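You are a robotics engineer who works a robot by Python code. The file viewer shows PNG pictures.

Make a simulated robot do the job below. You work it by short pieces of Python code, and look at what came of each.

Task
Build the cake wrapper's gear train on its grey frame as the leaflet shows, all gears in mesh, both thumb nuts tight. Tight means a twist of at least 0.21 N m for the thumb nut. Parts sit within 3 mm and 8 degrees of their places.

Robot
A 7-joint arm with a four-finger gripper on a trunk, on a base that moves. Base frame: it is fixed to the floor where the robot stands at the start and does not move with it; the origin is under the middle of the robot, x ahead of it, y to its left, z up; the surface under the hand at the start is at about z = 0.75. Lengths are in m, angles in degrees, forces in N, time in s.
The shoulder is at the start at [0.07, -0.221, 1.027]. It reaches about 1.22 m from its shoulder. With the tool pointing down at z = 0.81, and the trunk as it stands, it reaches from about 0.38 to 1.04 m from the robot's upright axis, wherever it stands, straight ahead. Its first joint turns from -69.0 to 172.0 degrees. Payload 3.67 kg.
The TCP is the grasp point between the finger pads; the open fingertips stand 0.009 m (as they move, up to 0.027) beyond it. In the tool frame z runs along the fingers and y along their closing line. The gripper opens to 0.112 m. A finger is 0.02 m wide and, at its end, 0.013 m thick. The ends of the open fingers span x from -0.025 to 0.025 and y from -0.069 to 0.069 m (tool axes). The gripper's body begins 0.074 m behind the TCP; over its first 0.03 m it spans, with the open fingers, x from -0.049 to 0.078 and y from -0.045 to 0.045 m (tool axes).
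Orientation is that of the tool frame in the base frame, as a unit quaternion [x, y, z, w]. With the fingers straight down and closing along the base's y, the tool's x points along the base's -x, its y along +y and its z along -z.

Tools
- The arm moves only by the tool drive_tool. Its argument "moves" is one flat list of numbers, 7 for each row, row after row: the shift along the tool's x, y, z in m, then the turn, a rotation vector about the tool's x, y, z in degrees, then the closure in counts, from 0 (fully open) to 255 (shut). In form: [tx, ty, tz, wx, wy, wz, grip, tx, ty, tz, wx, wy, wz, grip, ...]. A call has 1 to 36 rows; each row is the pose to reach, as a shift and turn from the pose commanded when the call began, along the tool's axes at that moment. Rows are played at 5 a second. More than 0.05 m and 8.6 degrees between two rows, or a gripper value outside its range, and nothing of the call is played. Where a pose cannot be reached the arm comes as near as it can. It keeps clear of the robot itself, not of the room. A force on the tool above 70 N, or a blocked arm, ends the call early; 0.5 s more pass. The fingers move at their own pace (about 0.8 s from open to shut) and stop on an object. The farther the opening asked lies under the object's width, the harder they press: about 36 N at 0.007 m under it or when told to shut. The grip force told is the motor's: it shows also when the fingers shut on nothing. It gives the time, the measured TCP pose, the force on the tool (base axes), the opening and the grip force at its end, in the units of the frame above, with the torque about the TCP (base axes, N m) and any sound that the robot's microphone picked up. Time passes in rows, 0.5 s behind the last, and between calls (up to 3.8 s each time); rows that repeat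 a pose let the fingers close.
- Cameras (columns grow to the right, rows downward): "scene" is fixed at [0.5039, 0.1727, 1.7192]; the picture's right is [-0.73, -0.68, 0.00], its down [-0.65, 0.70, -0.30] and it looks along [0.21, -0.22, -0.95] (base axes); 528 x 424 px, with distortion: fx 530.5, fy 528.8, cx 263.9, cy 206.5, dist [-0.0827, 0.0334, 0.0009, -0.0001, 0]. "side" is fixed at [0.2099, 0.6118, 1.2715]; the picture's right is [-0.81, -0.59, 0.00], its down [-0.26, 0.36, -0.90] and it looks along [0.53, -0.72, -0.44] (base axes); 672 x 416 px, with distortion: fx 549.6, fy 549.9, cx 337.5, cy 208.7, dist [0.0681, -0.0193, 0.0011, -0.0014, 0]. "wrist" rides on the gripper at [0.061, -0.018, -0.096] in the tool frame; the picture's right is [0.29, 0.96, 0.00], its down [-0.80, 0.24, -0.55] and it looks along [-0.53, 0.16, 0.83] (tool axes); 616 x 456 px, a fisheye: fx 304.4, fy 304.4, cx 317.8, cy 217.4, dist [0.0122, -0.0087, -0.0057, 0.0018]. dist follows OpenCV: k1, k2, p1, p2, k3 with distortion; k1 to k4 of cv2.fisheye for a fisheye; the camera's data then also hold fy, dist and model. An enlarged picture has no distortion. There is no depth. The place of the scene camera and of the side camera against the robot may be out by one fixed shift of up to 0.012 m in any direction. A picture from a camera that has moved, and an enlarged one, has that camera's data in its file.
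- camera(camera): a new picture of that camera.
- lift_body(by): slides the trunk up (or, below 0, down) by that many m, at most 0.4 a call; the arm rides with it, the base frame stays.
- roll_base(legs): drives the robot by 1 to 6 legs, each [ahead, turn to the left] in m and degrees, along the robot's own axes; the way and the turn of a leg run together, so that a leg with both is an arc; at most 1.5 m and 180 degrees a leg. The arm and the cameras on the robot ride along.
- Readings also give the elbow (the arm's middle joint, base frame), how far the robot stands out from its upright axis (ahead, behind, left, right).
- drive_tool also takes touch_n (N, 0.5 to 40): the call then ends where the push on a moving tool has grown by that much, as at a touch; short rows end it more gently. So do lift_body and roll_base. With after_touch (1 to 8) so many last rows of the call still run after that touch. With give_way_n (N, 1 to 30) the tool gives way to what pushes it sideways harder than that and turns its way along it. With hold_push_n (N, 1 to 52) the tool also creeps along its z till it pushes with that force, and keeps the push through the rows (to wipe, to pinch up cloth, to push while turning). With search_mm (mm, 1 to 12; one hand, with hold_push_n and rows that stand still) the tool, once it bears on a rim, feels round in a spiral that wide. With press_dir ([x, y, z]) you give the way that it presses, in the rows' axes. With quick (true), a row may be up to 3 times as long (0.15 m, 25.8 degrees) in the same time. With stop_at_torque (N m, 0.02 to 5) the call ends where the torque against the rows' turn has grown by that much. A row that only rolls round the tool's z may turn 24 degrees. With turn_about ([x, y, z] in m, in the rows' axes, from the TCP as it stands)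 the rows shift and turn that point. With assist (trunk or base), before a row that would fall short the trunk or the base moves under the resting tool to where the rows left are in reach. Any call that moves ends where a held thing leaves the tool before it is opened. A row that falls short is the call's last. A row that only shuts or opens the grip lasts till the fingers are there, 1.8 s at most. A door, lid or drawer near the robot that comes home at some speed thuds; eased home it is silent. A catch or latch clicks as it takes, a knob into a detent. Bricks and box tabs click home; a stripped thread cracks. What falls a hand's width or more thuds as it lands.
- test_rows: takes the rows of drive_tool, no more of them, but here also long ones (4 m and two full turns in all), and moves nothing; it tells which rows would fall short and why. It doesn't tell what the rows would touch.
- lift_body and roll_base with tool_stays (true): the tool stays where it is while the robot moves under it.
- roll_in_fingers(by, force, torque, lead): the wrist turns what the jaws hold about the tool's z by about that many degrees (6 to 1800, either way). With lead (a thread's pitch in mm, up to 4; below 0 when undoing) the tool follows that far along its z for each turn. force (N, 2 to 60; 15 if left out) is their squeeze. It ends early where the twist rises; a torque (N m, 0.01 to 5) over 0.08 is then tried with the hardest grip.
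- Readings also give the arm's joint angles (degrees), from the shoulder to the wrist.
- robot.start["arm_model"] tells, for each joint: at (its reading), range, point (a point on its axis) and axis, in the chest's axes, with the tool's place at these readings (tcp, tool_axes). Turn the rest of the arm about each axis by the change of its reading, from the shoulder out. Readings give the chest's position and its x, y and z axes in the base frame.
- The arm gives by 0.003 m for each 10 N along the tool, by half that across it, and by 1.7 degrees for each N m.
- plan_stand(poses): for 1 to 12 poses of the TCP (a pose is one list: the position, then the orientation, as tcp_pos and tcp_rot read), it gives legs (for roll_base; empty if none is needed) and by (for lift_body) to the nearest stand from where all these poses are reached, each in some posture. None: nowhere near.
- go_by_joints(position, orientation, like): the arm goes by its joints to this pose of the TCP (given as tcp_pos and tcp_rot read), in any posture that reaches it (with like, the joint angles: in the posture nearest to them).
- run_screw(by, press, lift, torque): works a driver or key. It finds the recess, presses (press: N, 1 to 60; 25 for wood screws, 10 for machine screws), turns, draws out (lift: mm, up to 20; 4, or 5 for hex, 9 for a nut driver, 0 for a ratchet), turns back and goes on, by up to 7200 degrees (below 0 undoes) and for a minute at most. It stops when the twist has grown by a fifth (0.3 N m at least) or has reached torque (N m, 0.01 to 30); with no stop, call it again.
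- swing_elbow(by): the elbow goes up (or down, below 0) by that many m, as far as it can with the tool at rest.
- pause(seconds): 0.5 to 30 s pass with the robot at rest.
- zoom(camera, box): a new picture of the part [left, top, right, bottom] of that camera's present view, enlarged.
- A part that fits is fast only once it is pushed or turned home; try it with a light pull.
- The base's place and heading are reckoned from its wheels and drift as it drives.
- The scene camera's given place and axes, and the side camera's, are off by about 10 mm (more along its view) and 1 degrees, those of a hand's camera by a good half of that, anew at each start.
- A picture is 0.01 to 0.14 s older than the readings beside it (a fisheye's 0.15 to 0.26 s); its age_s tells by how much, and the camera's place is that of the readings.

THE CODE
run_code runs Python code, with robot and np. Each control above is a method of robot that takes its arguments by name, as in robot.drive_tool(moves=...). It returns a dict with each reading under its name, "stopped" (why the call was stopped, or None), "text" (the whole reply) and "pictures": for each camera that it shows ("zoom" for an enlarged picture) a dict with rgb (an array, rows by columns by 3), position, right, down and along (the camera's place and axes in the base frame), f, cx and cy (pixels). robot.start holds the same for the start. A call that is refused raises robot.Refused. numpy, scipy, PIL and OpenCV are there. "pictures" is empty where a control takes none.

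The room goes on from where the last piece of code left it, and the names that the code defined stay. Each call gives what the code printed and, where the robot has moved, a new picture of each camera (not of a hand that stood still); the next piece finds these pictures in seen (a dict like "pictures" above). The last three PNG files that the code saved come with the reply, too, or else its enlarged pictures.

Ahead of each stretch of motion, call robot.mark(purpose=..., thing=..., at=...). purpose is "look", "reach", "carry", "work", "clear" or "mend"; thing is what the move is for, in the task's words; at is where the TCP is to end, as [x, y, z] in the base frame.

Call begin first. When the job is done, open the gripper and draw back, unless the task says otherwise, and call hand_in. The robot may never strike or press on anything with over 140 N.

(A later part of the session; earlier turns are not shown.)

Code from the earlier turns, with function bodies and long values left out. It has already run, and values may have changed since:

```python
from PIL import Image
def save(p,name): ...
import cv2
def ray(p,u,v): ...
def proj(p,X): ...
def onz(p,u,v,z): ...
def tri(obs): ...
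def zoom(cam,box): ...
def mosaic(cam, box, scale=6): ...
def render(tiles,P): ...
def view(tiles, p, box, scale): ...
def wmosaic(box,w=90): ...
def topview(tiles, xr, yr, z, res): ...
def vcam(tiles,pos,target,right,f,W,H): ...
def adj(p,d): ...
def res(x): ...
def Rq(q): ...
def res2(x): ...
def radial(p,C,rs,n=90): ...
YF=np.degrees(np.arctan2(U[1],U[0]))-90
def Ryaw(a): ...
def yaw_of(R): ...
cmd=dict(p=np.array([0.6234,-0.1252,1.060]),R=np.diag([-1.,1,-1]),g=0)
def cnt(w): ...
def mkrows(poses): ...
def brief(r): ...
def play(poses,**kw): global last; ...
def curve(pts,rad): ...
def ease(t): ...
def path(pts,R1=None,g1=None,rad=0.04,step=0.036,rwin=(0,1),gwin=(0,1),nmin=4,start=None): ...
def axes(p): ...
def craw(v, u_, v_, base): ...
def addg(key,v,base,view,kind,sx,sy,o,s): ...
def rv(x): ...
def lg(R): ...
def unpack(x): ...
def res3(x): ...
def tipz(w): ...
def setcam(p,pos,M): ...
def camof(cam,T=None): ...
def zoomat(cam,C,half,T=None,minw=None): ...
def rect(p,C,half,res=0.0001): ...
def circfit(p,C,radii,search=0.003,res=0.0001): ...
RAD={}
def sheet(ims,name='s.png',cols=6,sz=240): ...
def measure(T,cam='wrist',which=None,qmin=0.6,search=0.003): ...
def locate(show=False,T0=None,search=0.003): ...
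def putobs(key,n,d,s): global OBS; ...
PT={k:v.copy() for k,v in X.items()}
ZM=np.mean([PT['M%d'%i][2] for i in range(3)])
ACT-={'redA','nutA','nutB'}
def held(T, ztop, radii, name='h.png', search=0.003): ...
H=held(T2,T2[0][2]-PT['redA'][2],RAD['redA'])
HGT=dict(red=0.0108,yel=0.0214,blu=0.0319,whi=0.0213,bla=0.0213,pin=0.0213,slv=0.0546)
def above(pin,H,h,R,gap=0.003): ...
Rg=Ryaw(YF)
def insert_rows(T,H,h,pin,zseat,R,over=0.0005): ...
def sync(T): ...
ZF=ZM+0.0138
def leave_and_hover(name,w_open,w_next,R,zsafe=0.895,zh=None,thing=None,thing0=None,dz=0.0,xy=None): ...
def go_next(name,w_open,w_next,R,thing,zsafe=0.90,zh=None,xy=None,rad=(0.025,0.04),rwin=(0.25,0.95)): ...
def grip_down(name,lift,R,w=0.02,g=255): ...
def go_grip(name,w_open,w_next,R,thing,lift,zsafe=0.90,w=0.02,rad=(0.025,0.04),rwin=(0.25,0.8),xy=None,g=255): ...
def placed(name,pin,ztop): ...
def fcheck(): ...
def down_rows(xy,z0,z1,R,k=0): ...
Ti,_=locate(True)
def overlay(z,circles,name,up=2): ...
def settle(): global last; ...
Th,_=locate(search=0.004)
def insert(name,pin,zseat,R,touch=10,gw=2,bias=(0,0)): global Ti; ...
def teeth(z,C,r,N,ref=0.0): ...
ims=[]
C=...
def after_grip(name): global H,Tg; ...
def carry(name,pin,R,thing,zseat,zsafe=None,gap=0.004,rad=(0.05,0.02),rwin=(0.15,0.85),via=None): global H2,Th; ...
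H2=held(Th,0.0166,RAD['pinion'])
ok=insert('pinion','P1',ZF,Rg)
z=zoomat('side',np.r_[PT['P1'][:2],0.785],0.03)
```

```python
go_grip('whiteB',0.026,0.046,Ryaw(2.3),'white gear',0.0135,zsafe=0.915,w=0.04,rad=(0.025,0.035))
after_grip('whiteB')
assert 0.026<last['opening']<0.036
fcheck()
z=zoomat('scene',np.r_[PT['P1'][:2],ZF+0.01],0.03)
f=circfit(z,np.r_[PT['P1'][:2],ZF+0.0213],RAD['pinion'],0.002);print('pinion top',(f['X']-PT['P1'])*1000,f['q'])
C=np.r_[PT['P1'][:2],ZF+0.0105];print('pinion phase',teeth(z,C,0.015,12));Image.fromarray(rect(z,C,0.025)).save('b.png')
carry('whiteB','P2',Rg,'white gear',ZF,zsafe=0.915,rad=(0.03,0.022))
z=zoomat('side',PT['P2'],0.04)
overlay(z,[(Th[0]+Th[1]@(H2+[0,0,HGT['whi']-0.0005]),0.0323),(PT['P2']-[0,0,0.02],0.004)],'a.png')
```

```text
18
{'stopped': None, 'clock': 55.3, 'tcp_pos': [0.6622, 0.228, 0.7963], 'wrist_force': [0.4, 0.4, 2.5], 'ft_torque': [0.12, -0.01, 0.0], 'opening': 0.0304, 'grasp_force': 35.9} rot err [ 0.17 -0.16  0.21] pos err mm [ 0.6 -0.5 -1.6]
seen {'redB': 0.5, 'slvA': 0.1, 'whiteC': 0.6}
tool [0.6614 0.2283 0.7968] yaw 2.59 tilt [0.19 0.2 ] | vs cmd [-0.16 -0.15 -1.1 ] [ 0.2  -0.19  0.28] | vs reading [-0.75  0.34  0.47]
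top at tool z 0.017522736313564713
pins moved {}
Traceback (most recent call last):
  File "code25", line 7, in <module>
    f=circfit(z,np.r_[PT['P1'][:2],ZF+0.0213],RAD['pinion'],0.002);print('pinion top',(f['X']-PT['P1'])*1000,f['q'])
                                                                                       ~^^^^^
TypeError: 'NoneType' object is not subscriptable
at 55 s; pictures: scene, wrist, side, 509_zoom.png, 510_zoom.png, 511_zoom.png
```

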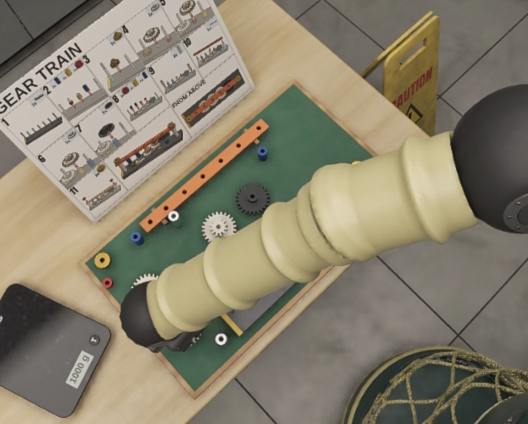

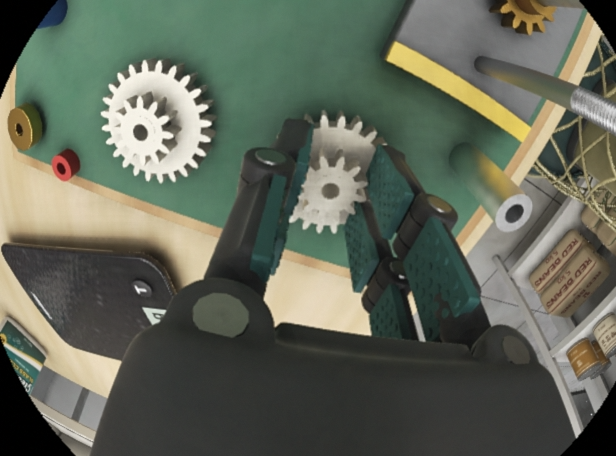

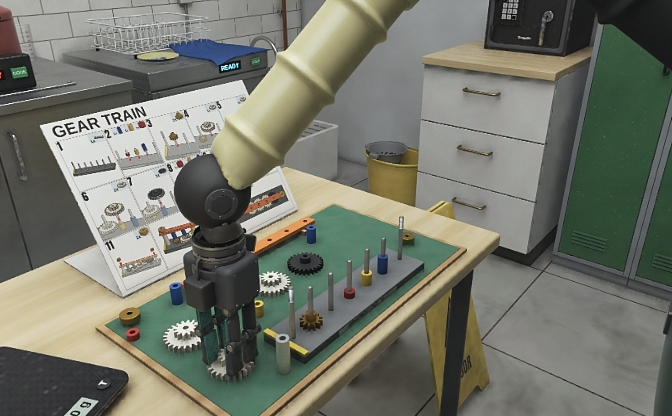

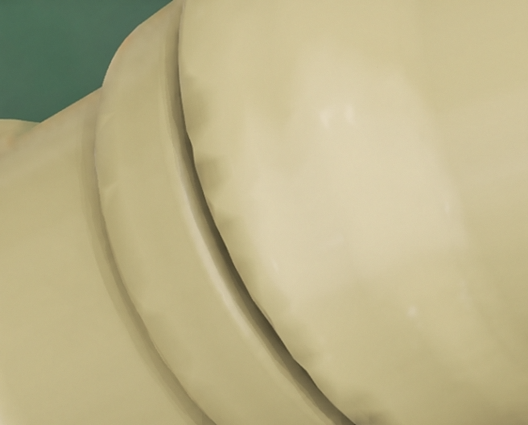

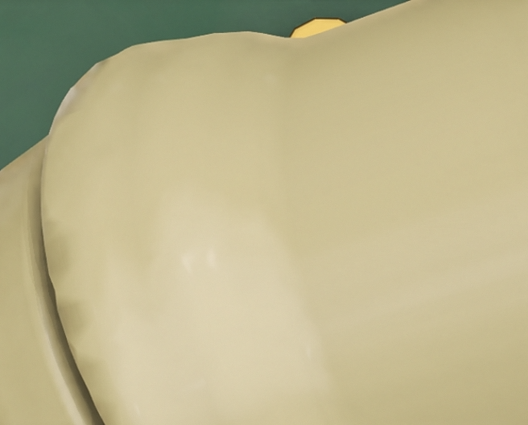

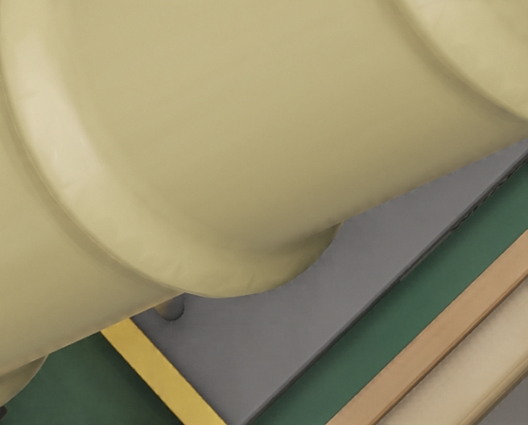

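```python
z=zoomat('side',np.r_[PT['P1'][:2],ZF+0.01],0.03)
C=np.r_[PT['P1'][:2],ZF+0.0107]
I=rect(z,C,0.025)
def mark_teeth(I,N,ph,r,res=0.0001,col=(255,0,255)):
    I=I.copy();n=I.shape[0]//2
    for k in range(N):
        a=np.radians(ph+360/N*k);cv2.circle(I,(int(round(n+r/res*np.sin(a))),int(round(n+r/res*np.cos(a)))),2,col,-1)
    return I
Image.fromarray(mark_teeth(I,12,YF,0.0168)).save('b.png')
carry('whiteB','P2',Rg,'white gear',ZF,zsafe=0.915,rad=(0.03,0.022))
def heldgear(ztop,name='h.png'):
    Tt=(np.zeros(3),np.diag([1.,-1,-1]))
    C=np.array([H2[0],-H2[1],-ztop]);z=zoomat('wrist',C-[0,0,0.005],0.045,Tt)
    Cl=C-[0,0,0.0108]
    I=rect(z,Cl,0.036);I=mark_teeth(I,24,7.5,0.0318)
    I2=mark_teeth(rect(z,C-[0,0,.0004],0.036),12,0,0.0168)
    Image.fromarray(np.hstack([I,I2])).save(name)
heldgear(H2[2])
z=zoomat('side',PT['P2'],0.04)
overlay(z,[(Th[0]+Th[1]@(H2+[0,0,HGT['whi']-0.0005]),0.0323),(PT['P2']-[0,0,0.02],0.004)],'a.png')
```

```text
{'stopped': None, 'clock': 58.4, 'tcp_pos': [0.6141, 0.0639, 0.8803], 'wrist_force': [0.3, -0.9, -0.5], 'ft_torque': [0.0, 0.01, 0.03], 'opening': 0.0304, 'grasp_force': 35.8} rot err [0.17 0.32 0.26] pos err mm [-1.2 -0.5  0.1]
seen {'H0': 0.2, 'H1': 0.1, 'H2': 0.2, 'H3': 0.1, 'P0': 0.1, 'P3': 1.3, 'blueC': 0.3, 'redB': 0.5, 'slvA': 0.1, 'slvB': 0.3, 'whiteA': 0.5, 'whiteC': 0.5, 'yelB': 0.6}
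tool [0.6151 0.0642 0.8799] yaw -2.82 tilt [-0.07  0.04] | vs cmd [-0.19 -0.19 -0.33] [0.04 0.07 0.27] | vs reading [ 1.    0.47 -0.54]
held at (tool, mm) [-0.09  0.19 17.52] q 1.00 dia [8.54]
offset to pin [-0.12 -0.08  3.67]
at 59 s; pictures: scene, wrist, side, b.png, h.png, a.png
```

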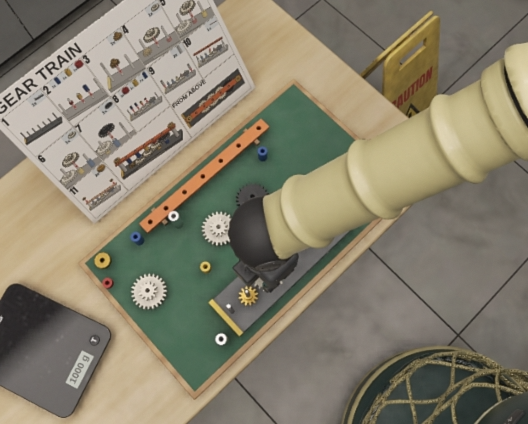

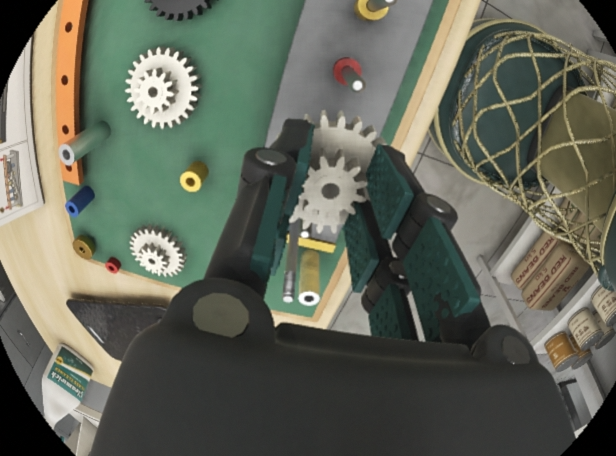

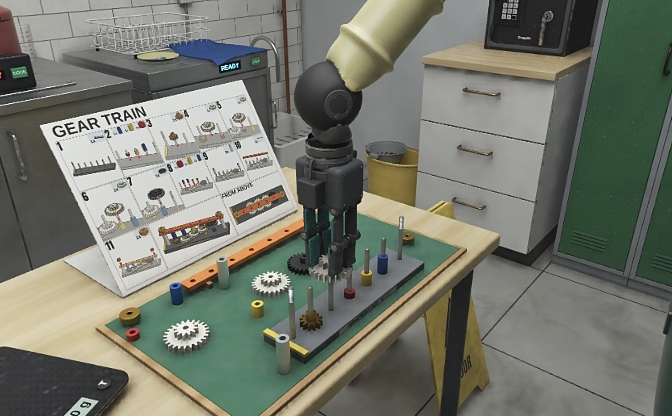

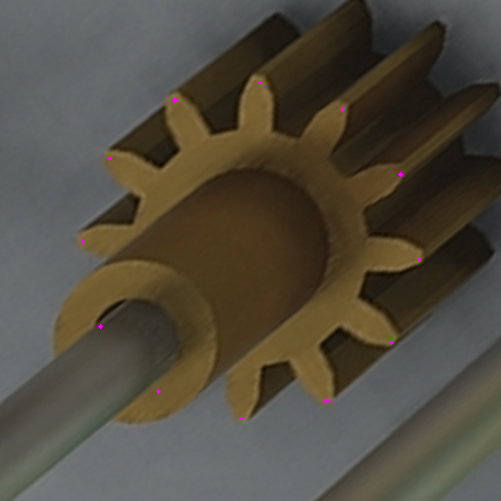

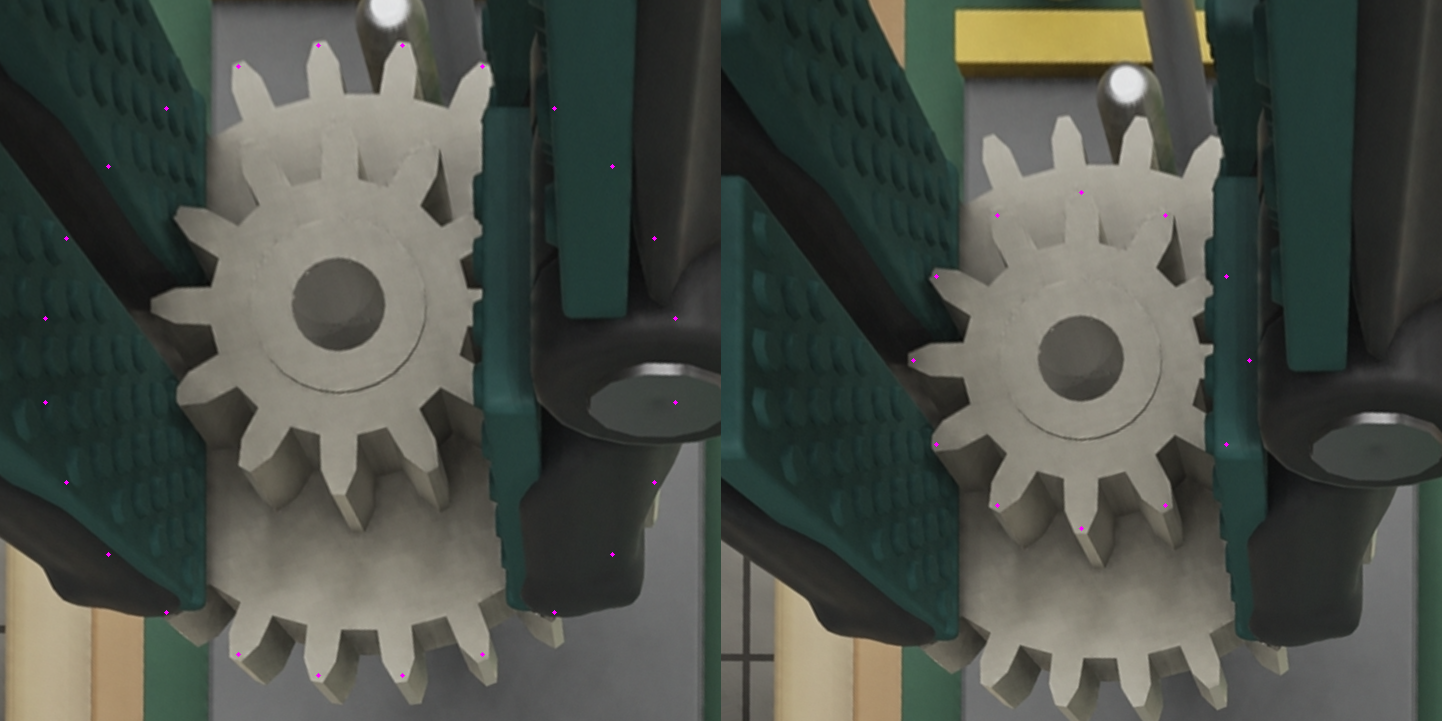

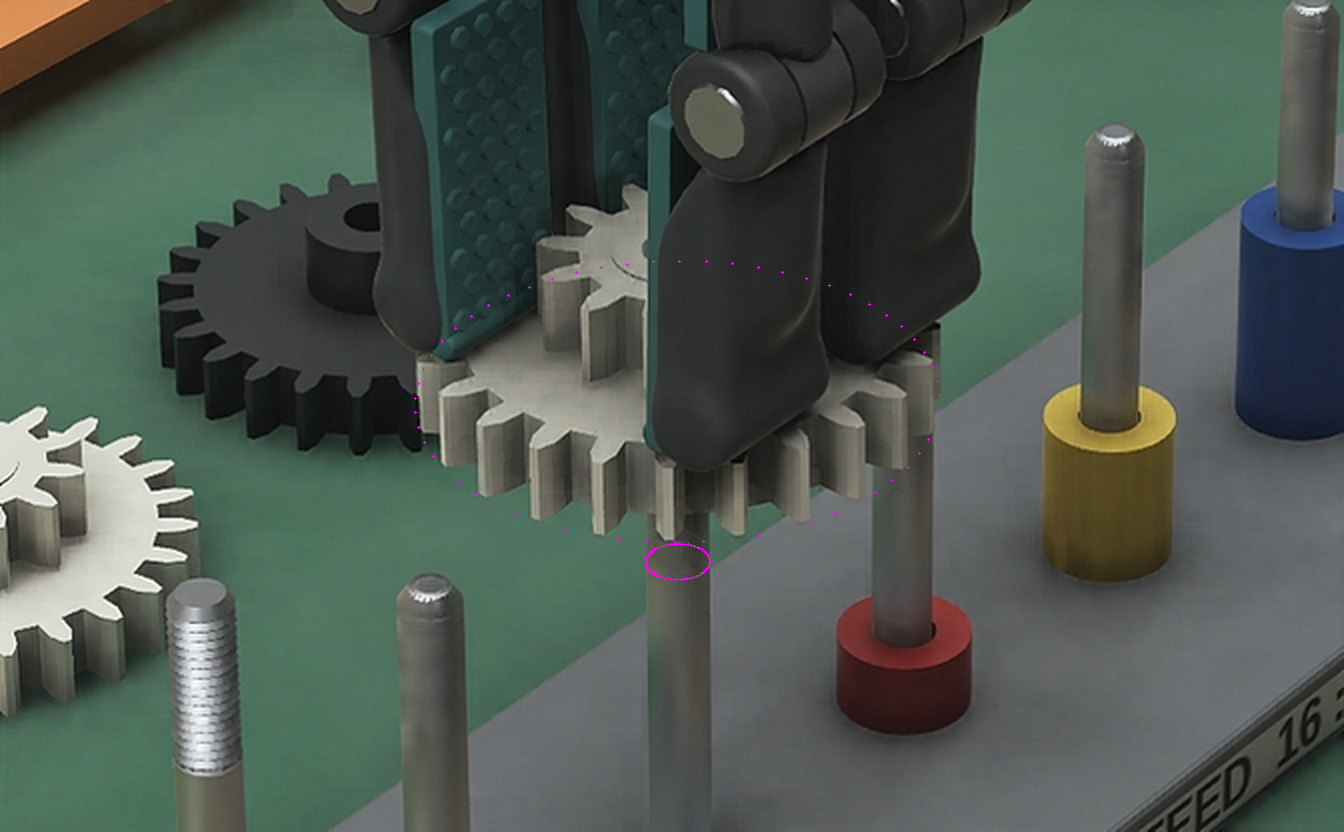

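```python
ok=insert('whiteB','P2',ZF,Rg);print(ok)
z=zoomat('side',np.r_[PT['P2'][:2],0.785]+[0,0.01,0],0.04)
overlay(z,[(np.r_[PT['P2'][:2],ZF+0.0005],0.0323)],'a.png')
z=zoomat('scene',np.r_[PT['P1'][:2],ZF+0.01],0.04);save(z,'b.png')
```

```text
rows 19
{'stopped': None, 'clock': 63.0, 'tcp_pos': [0.6155, 0.0628, 0.8113], 'wrist_force': [0.3, -0.2, 2.0], 'ft_torque': [0.04, -0.09, 0.0], 'opening': 0.0304, 'grasp_force': 36.1} rot err [0.25 0.24 0.34] pos err mm [ 0.3 -1.5  1.6]
seen {'H1': 0.0, 'H2': 0.3, 'blueC': 0.4, 'slvB': 0.2, 'whiteA': 0.1, 'whiteC': 0.4, 'yelB': 0.3}
tool [0.6155 0.0642 0.8111] yaw -2.79 tilt [-0.13  0.07] | vs cmd [ 0.3  -0.08  1.39] [0.07 0.13 0.31] | vs reading [-0.02  1.41 -0.18]
offset to seat [ 0.21 -0.03  0.69]
True
at 63 s; pictures: scene, wrist, side, a.png, b.png
```

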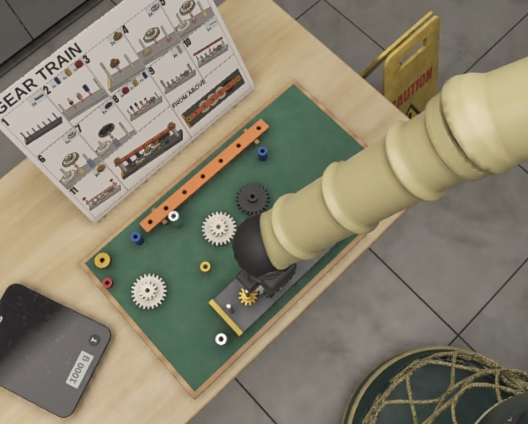

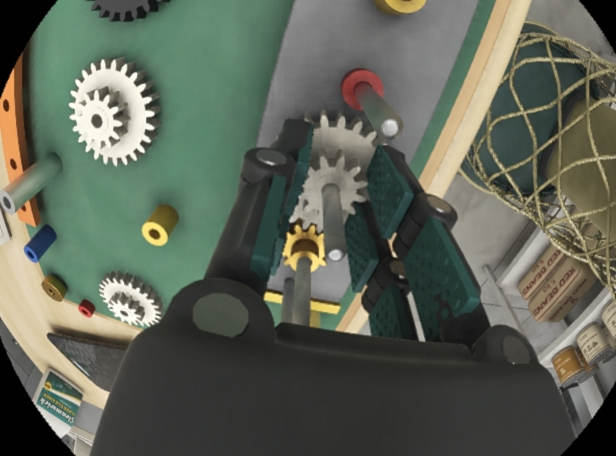

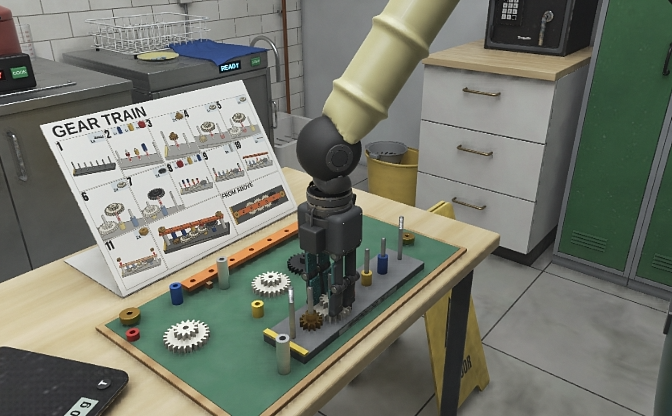

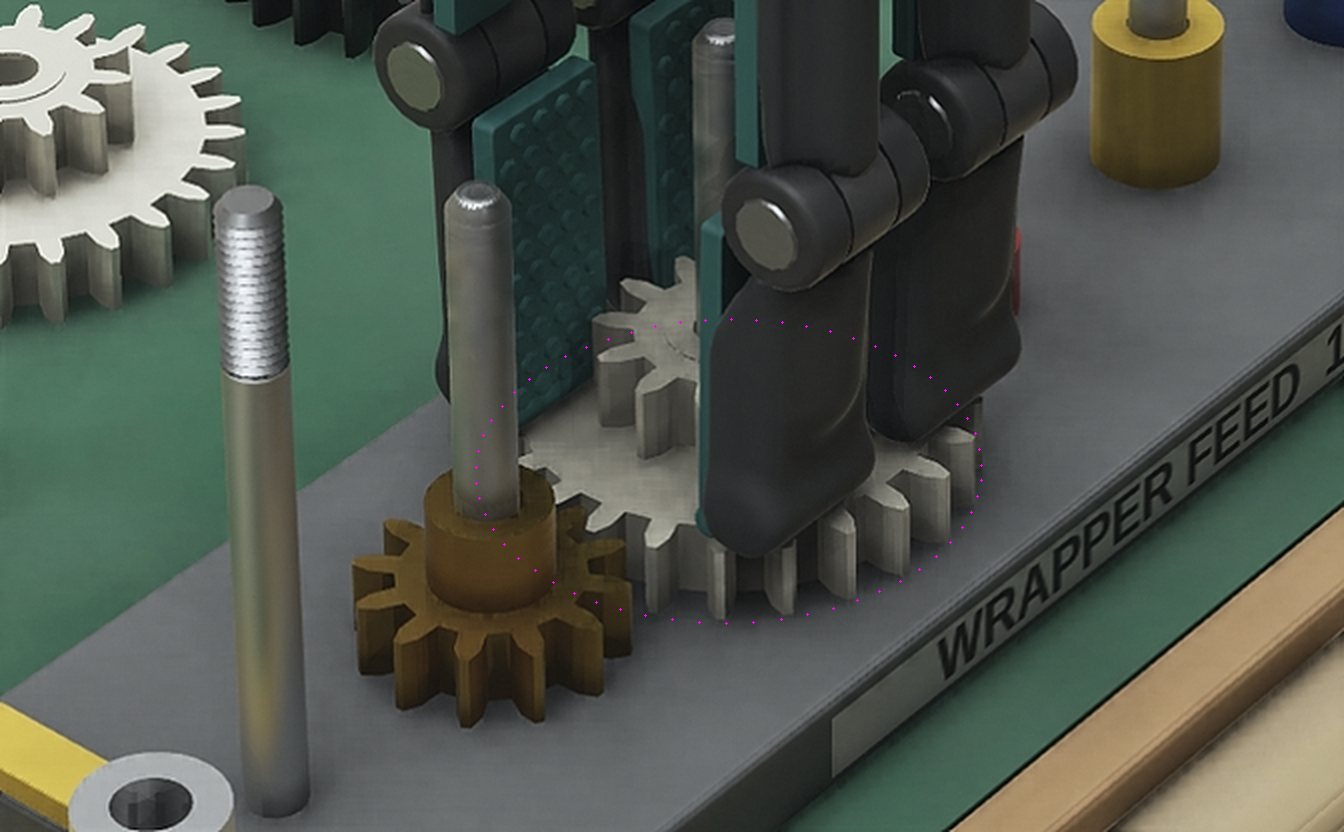

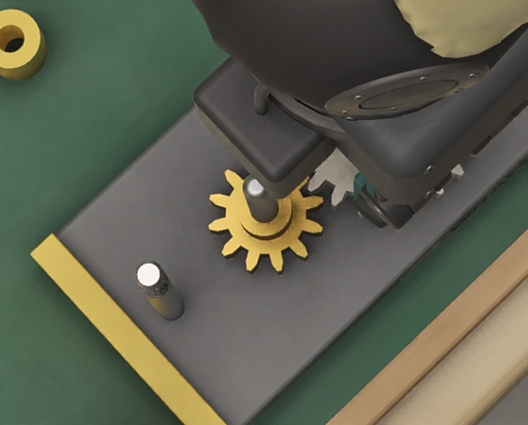

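```python
go_grip('whiteC',0.044,0.046,Ryaw(8.0),'white gear',0.014,zsafe=0.905,w=0.04,rad=(0.025,0.05))
after_grip('whiteC')
assert 0.026<last['opening']<0.036
def gearcheck(pin,zseat,cam='side',name='b.png'):
    z=zoomat(cam,np.r_[PT[pin][:2],zseat+0.012],0.042)
    I=mark_teeth(rect(z,np.r_[PT[pin][:2],zseat+0.0105],0.036),24,YF+7.5,0.0318)
    I2=mark_teeth(rect(z,np.r_[PT[pin][:2],zseat+0.0209],0.036),12,YF,0.0168)
    Image.fromarray(np.hstack([I,I2])).save(name)
gearcheck('P2',ZF)
carry('whiteC','P3',Rg,'white gear',ZF+0.0108,zsafe=0.905,rad=(0.05,0.02))
heldgear(H2[2])
z=zoomat('side',PT['P3']-[0,0,0.02],0.06)
overlay(z,[(Th[0]+Th[1]@(H2+[0,0,HGT['whi']-0.0005]),0.0323),(PT['P3']-[0,0,0.02],0.004)],'a.png')
```

```text
20
{'stopped': None, 'clock': 68.1, 'tcp_pos': [0.7535, 0.2257, 0.7963], 'wrist_force': [-0.7, 0.9, 1.9], 'ft_torque': [-0.03, 0.02, 0.04], 'opening': 0.0304, 'grasp_force': 36.0} rot err [ 0.16  0.01 -0.13] pos err mm [-0.7 -0.8 -2.1]
seen {'blueC': 0.2, 'redB': 0.3, 'yelB': 0.2}
tool [0.7531 0.2275 0.7968] yaw 7.91 tilt [0.04 0.29] | vs cmd [-1.06  1.   -1.55] [ 0.29 -0.04 -0.09] | vs reading [-0.36  1.79  0.53]
top at tool z 0.017624052037368387
{'stopped': None, 'clock': 71.8, 'tcp_pos': [0.6121, 0.0156, 0.881], 'wrist_force': [-0.3, 0.4, -0.9], 'ft_torque': [-0.02, -0.04, -0.01], 'opening': 0.0304, 'grasp_force': 35.8} rot err [ 0.16 -0.17  0.34] pos err mm [-0.7 -3.   0.7]
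seen {'H1': 0.3, 'H2': 0.2, 'H3': 0.1, 'H4': 0.5, 'P4': 1.1, 'black': 0.5, 'blueC': 0.4, 'redB': 0.3, 'slvB': 0.5, 'whiteA': 0.1, 'yelB': 0.3}
tool [0.6119 0.0169 0.8812] yaw -2.83 tilt [0.2  0.15] | vs cmd [-0.85 -1.72  0.9 ] [ 0.15 -0.2   0.27] | vs reading [-0.38  1.36  0.35]
held at (tool, mm) [ 1.22  0.21 17.62] q 1.00 dia [8.52]
offset to pin [-0.69 -2.85  4.9 ]
at 72 s; pictures: scene, wrist, side, b.png, h.png, a.png
```

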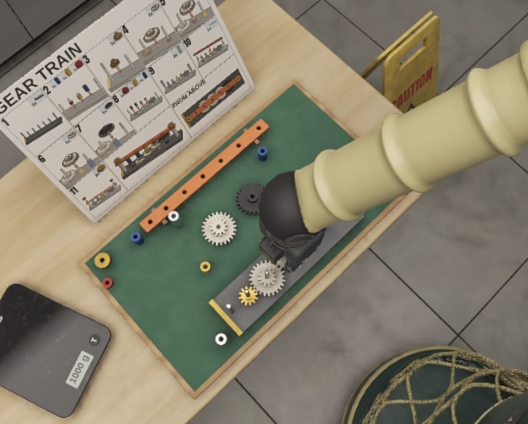

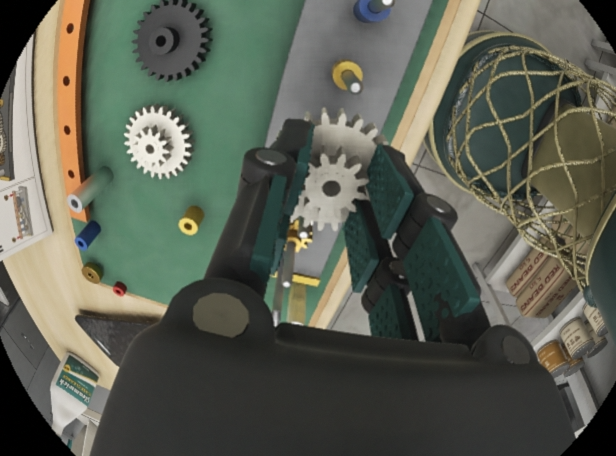

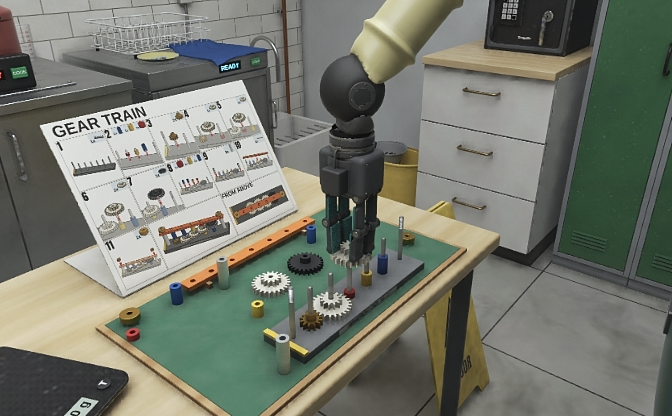

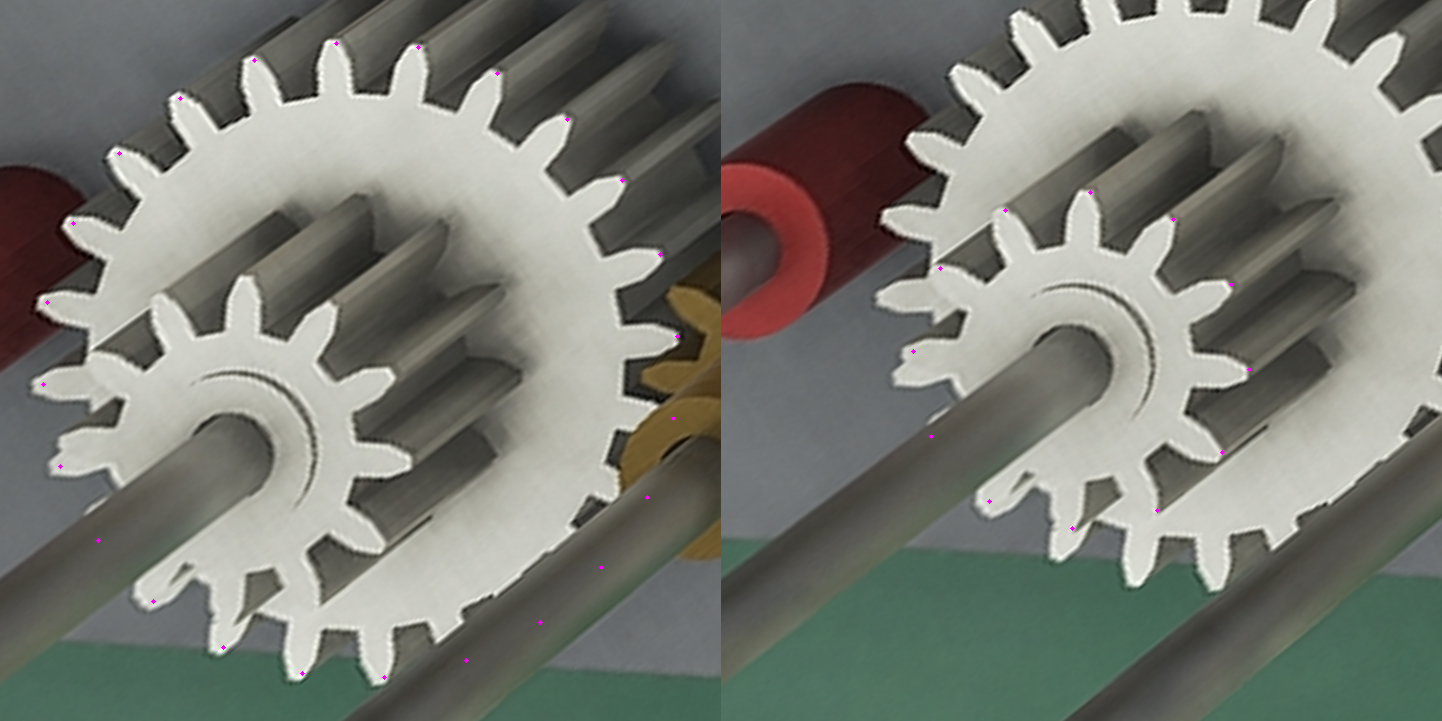

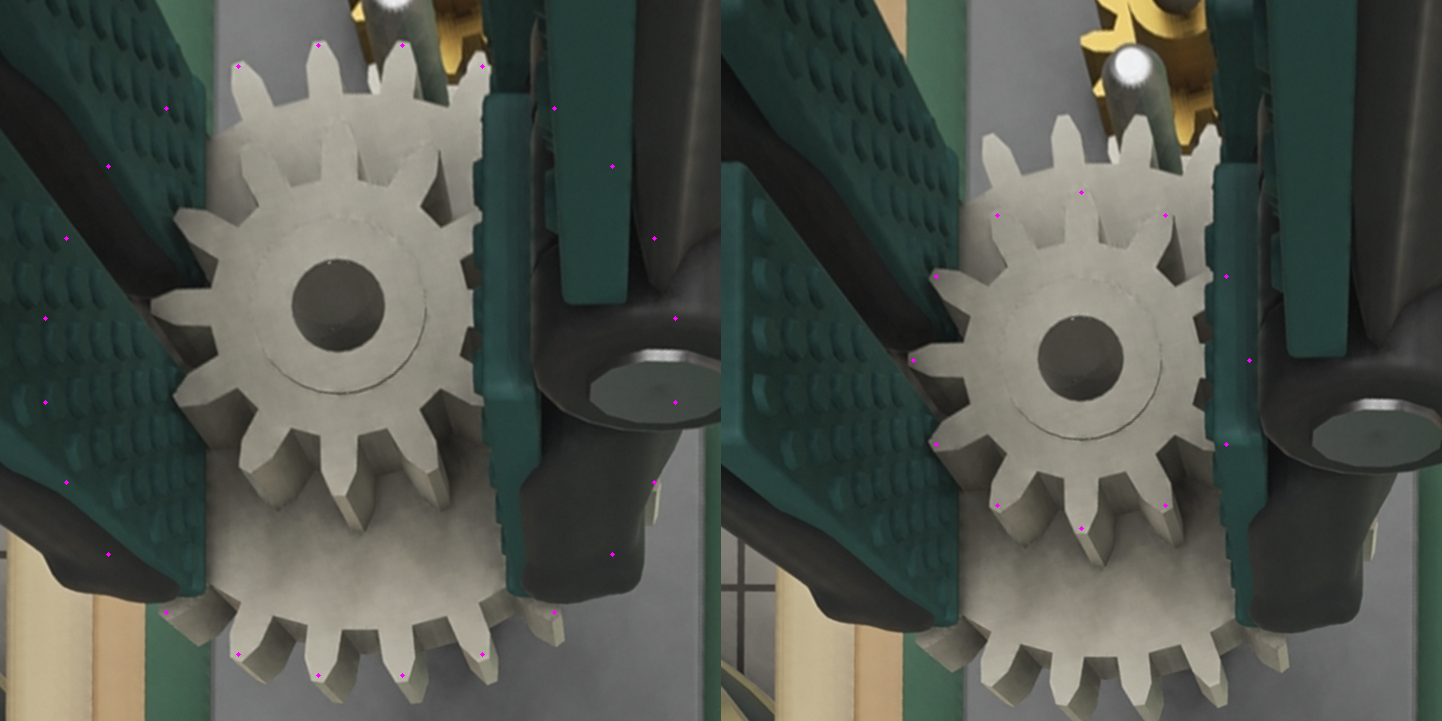

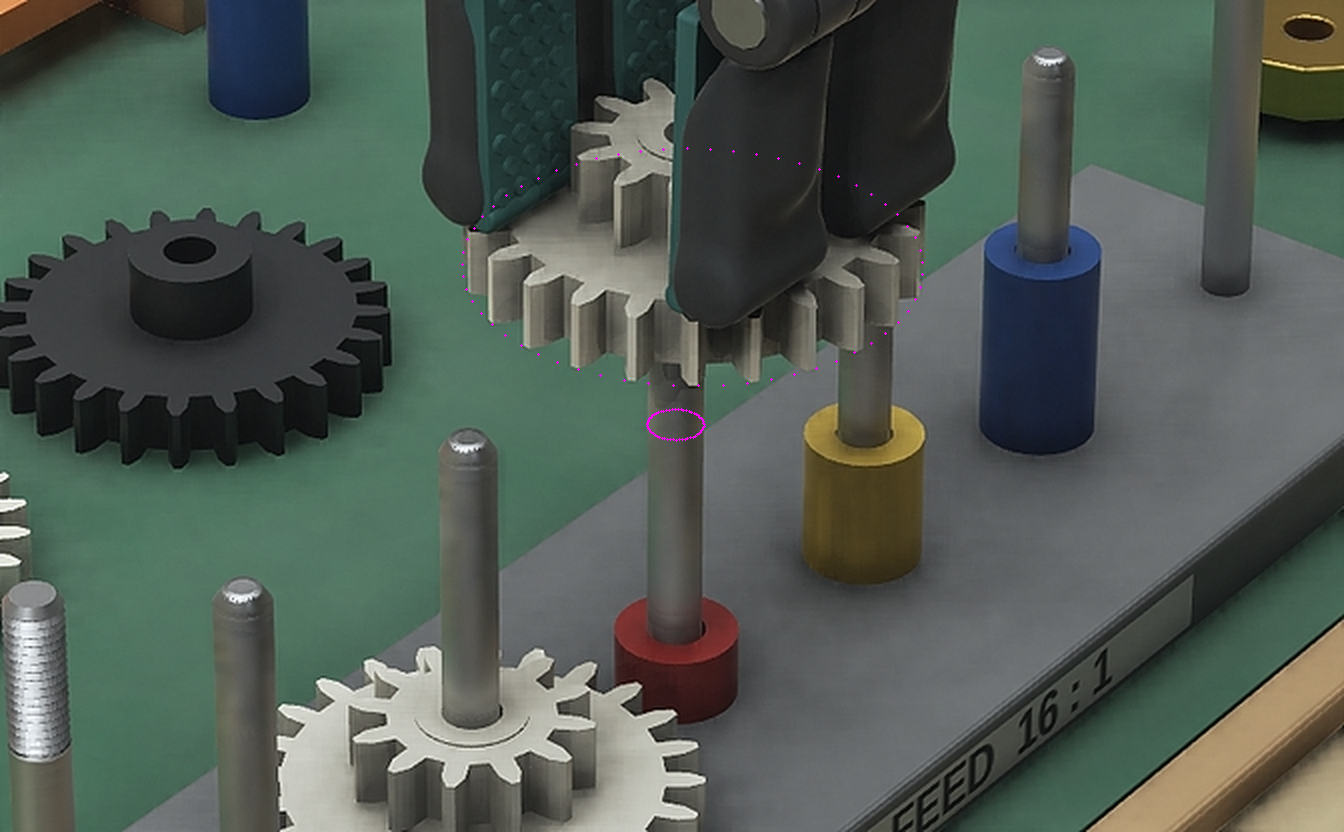

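```python
ok=insert('whiteC','P3',ZF+0.0108,Rg);print(ok)
z=zoomat('side',np.r_[PT['P3'][:2],0.795]+[0,0.02,0],0.04)
overlay(z,[(np.r_[PT['P3'][:2],ZF+0.0113],0.0323)],'a.png')
fcheck()
```

```text
rows 17
{'stopped': None, 'clock': 75.9, 'tcp_pos': [0.6122, 0.0189, 0.8223], 'wrist_force': [-1.2, 0.1, 0.9], 'ft_torque': [0.02, 0.03, -0.03], 'opening': 0.0304, 'grasp_force': 36.0} rot err [ 0.24 -0.09  0.34] pos err mm [-0.5 -0.9  1.7]
seen {'H1': 0.4, 'H2': 0.2, 'H3': 0.4, 'H4': 0.2, 'P4': 1.2, 'black': 0.4, 'slvB': 0.0, 'whiteA': 0.4, 'yelB': 1.0}
tool [0.6129 0.0198 0.8214] yaw -2.83 tilt [0.14 0.2 ] | vs cmd [ 0.13 -0.02  0.79] [ 0.2  -0.14  0.27] | vs reading [ 0.68  0.89 -0.88]
offset to seat [0.23 0.11 0.08]
True
pins moved {'P0': [0.06, -0.08], 'P1': [0.13, 0.09], 'P2': [0.04, 0.17]}
at 76 s; pictures: scene, wrist, side, a.png
```

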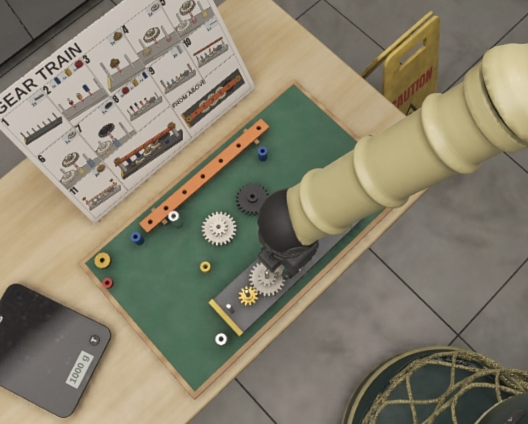

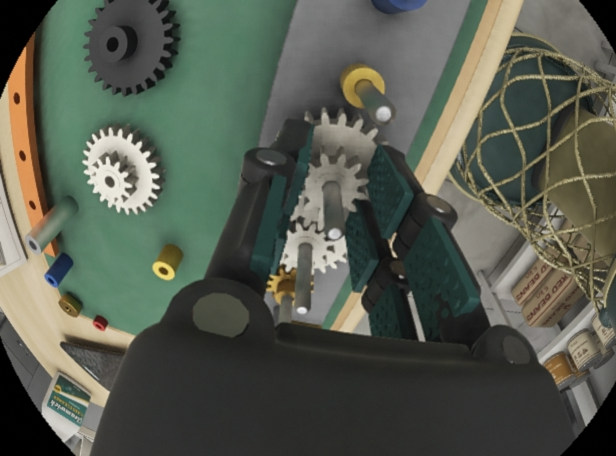

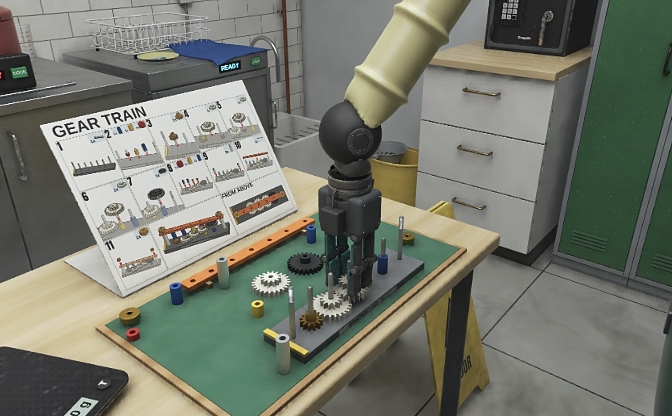

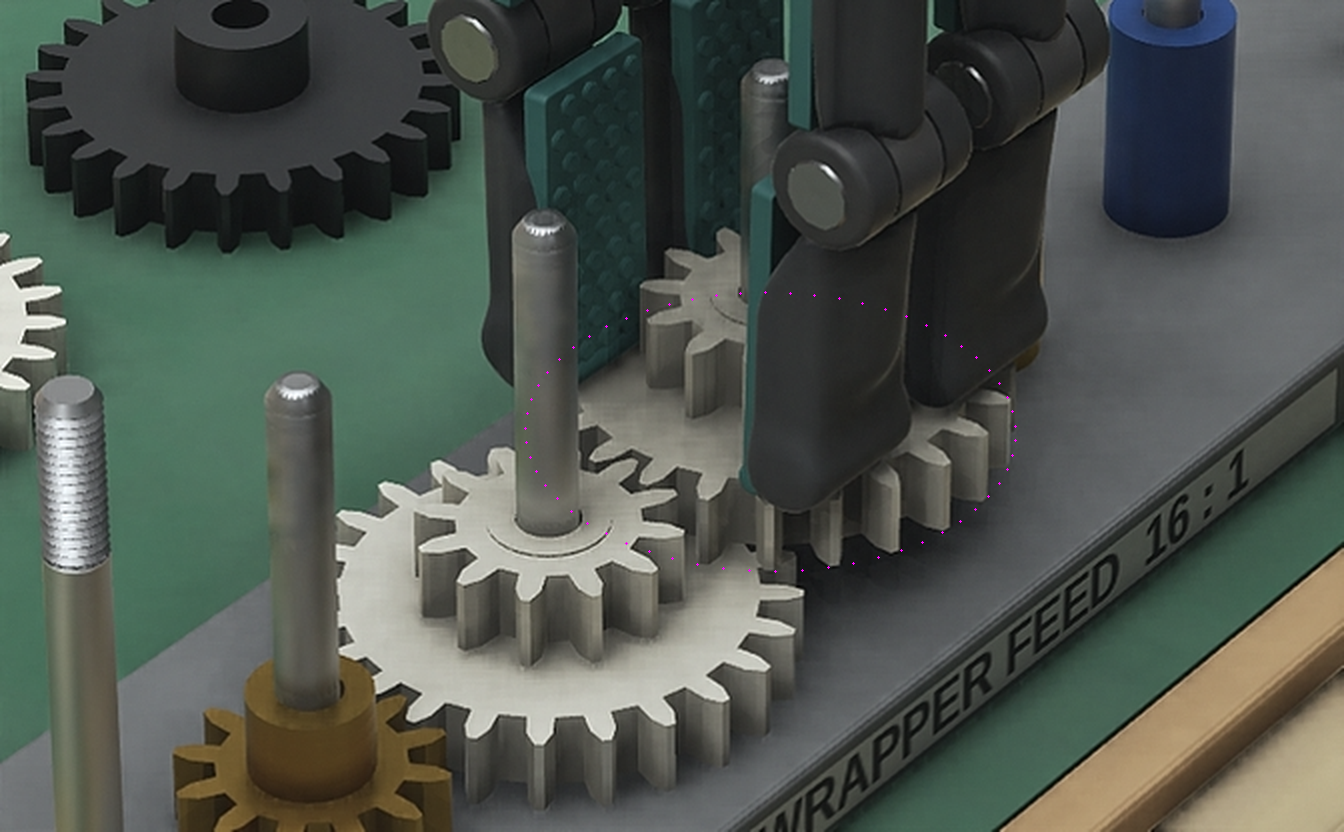

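```python
go_grip('whiteA',0.044,0.046,Ryaw(0.0),'white gear',0.014,zsafe=0.895,w=0.04,rad=(0.022,0.05))
after_grip('whiteA')
assert 0.026<last['opening']<0.036
gearcheck('P3',ZF+0.0108)
carry('whiteA','P4',Rg,'white gear',ZF+0.0214,zsafe=0.903,rad=(0.05,0.02))
heldgear(H2[2])
z=zoomat('side',PT['P4']-[0,0,0.02],0.06)
overlay(z,[(Th[0]+Th[1]@(H2+[0,0,HGT['whi']-0.0005]),0.0323),(PT['P4']-[0,0,0.02],0.004)],'a.png')
```

```text
16
{'stopped': None, 'clock': 80.1, 'tcp_pos': [0.7459, 0.0566, 0.798], 'wrist_force': [-0.2, -0.2, 0.5], 'ft_torque': [0.01, 0.03, 0.0], 'opening': 0.0304, 'grasp_force': 35.9} rot err [-0.08  0.24  0.16] pos err mm [ 1.  -0.  -0.4]
seen {'H0': 0.1, 'H1': 0.5, 'H2': 0.1, 'H3': 0.3, 'black': 0.1, 'blueC': 0.3, 'slvB': 0.1, 'yelB': 0.3}
tool [0.7453 0.0565 0.7978] yaw 0.09 tilt [-0.15 -0.05] | vs cmd [ 0.38 -0.13 -0.56] [-0.05  0.15  0.09] | vs reading [-0.58 -0.09 -0.19]
top at tool z 0.0185619909263377
{'stopped': None, 'clock': 82.9, 'tcp_pos': [0.6122, -0.0281, 0.8797], 'wrist_force': [-0.1, 0.9, -0.8], 'ft_torque': [-0.02, 0.04, -0.04], 'opening': 0.0304, 'grasp_force': 35.8} rot err [-0.08  0.08  0.18] pos err mm [ 1.9 -0.9 -1.5]
seen {'H1': 0.1, 'H2': 0.2, 'H3': 0.2, 'H4': 0.2, 'H5': 0.7, 'P3': 0.3, 'P5': 1.4, 'black': 0.9, 'blueC': 0.7, 'redB': 0.8, 'slvB': 0.2, 'yelB': 0.5}
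tool [ 0.6119 -0.0285  0.8801] yaw -2.96 tilt [ 0.02 -0.06] | vs cmd [ 1.55 -1.32 -1.12] [-0.06 -0.02  0.14] | vs reading [-0.33 -0.38  0.3 ]
held at (tool, mm) [ 0.04  0.17 18.56] q 1.00 dia [8.49]
offset to pin [ 1.69 -1.41  2.88]
at 83 s; pictures: scene, wrist, side, b.png, h.png, a.png
```

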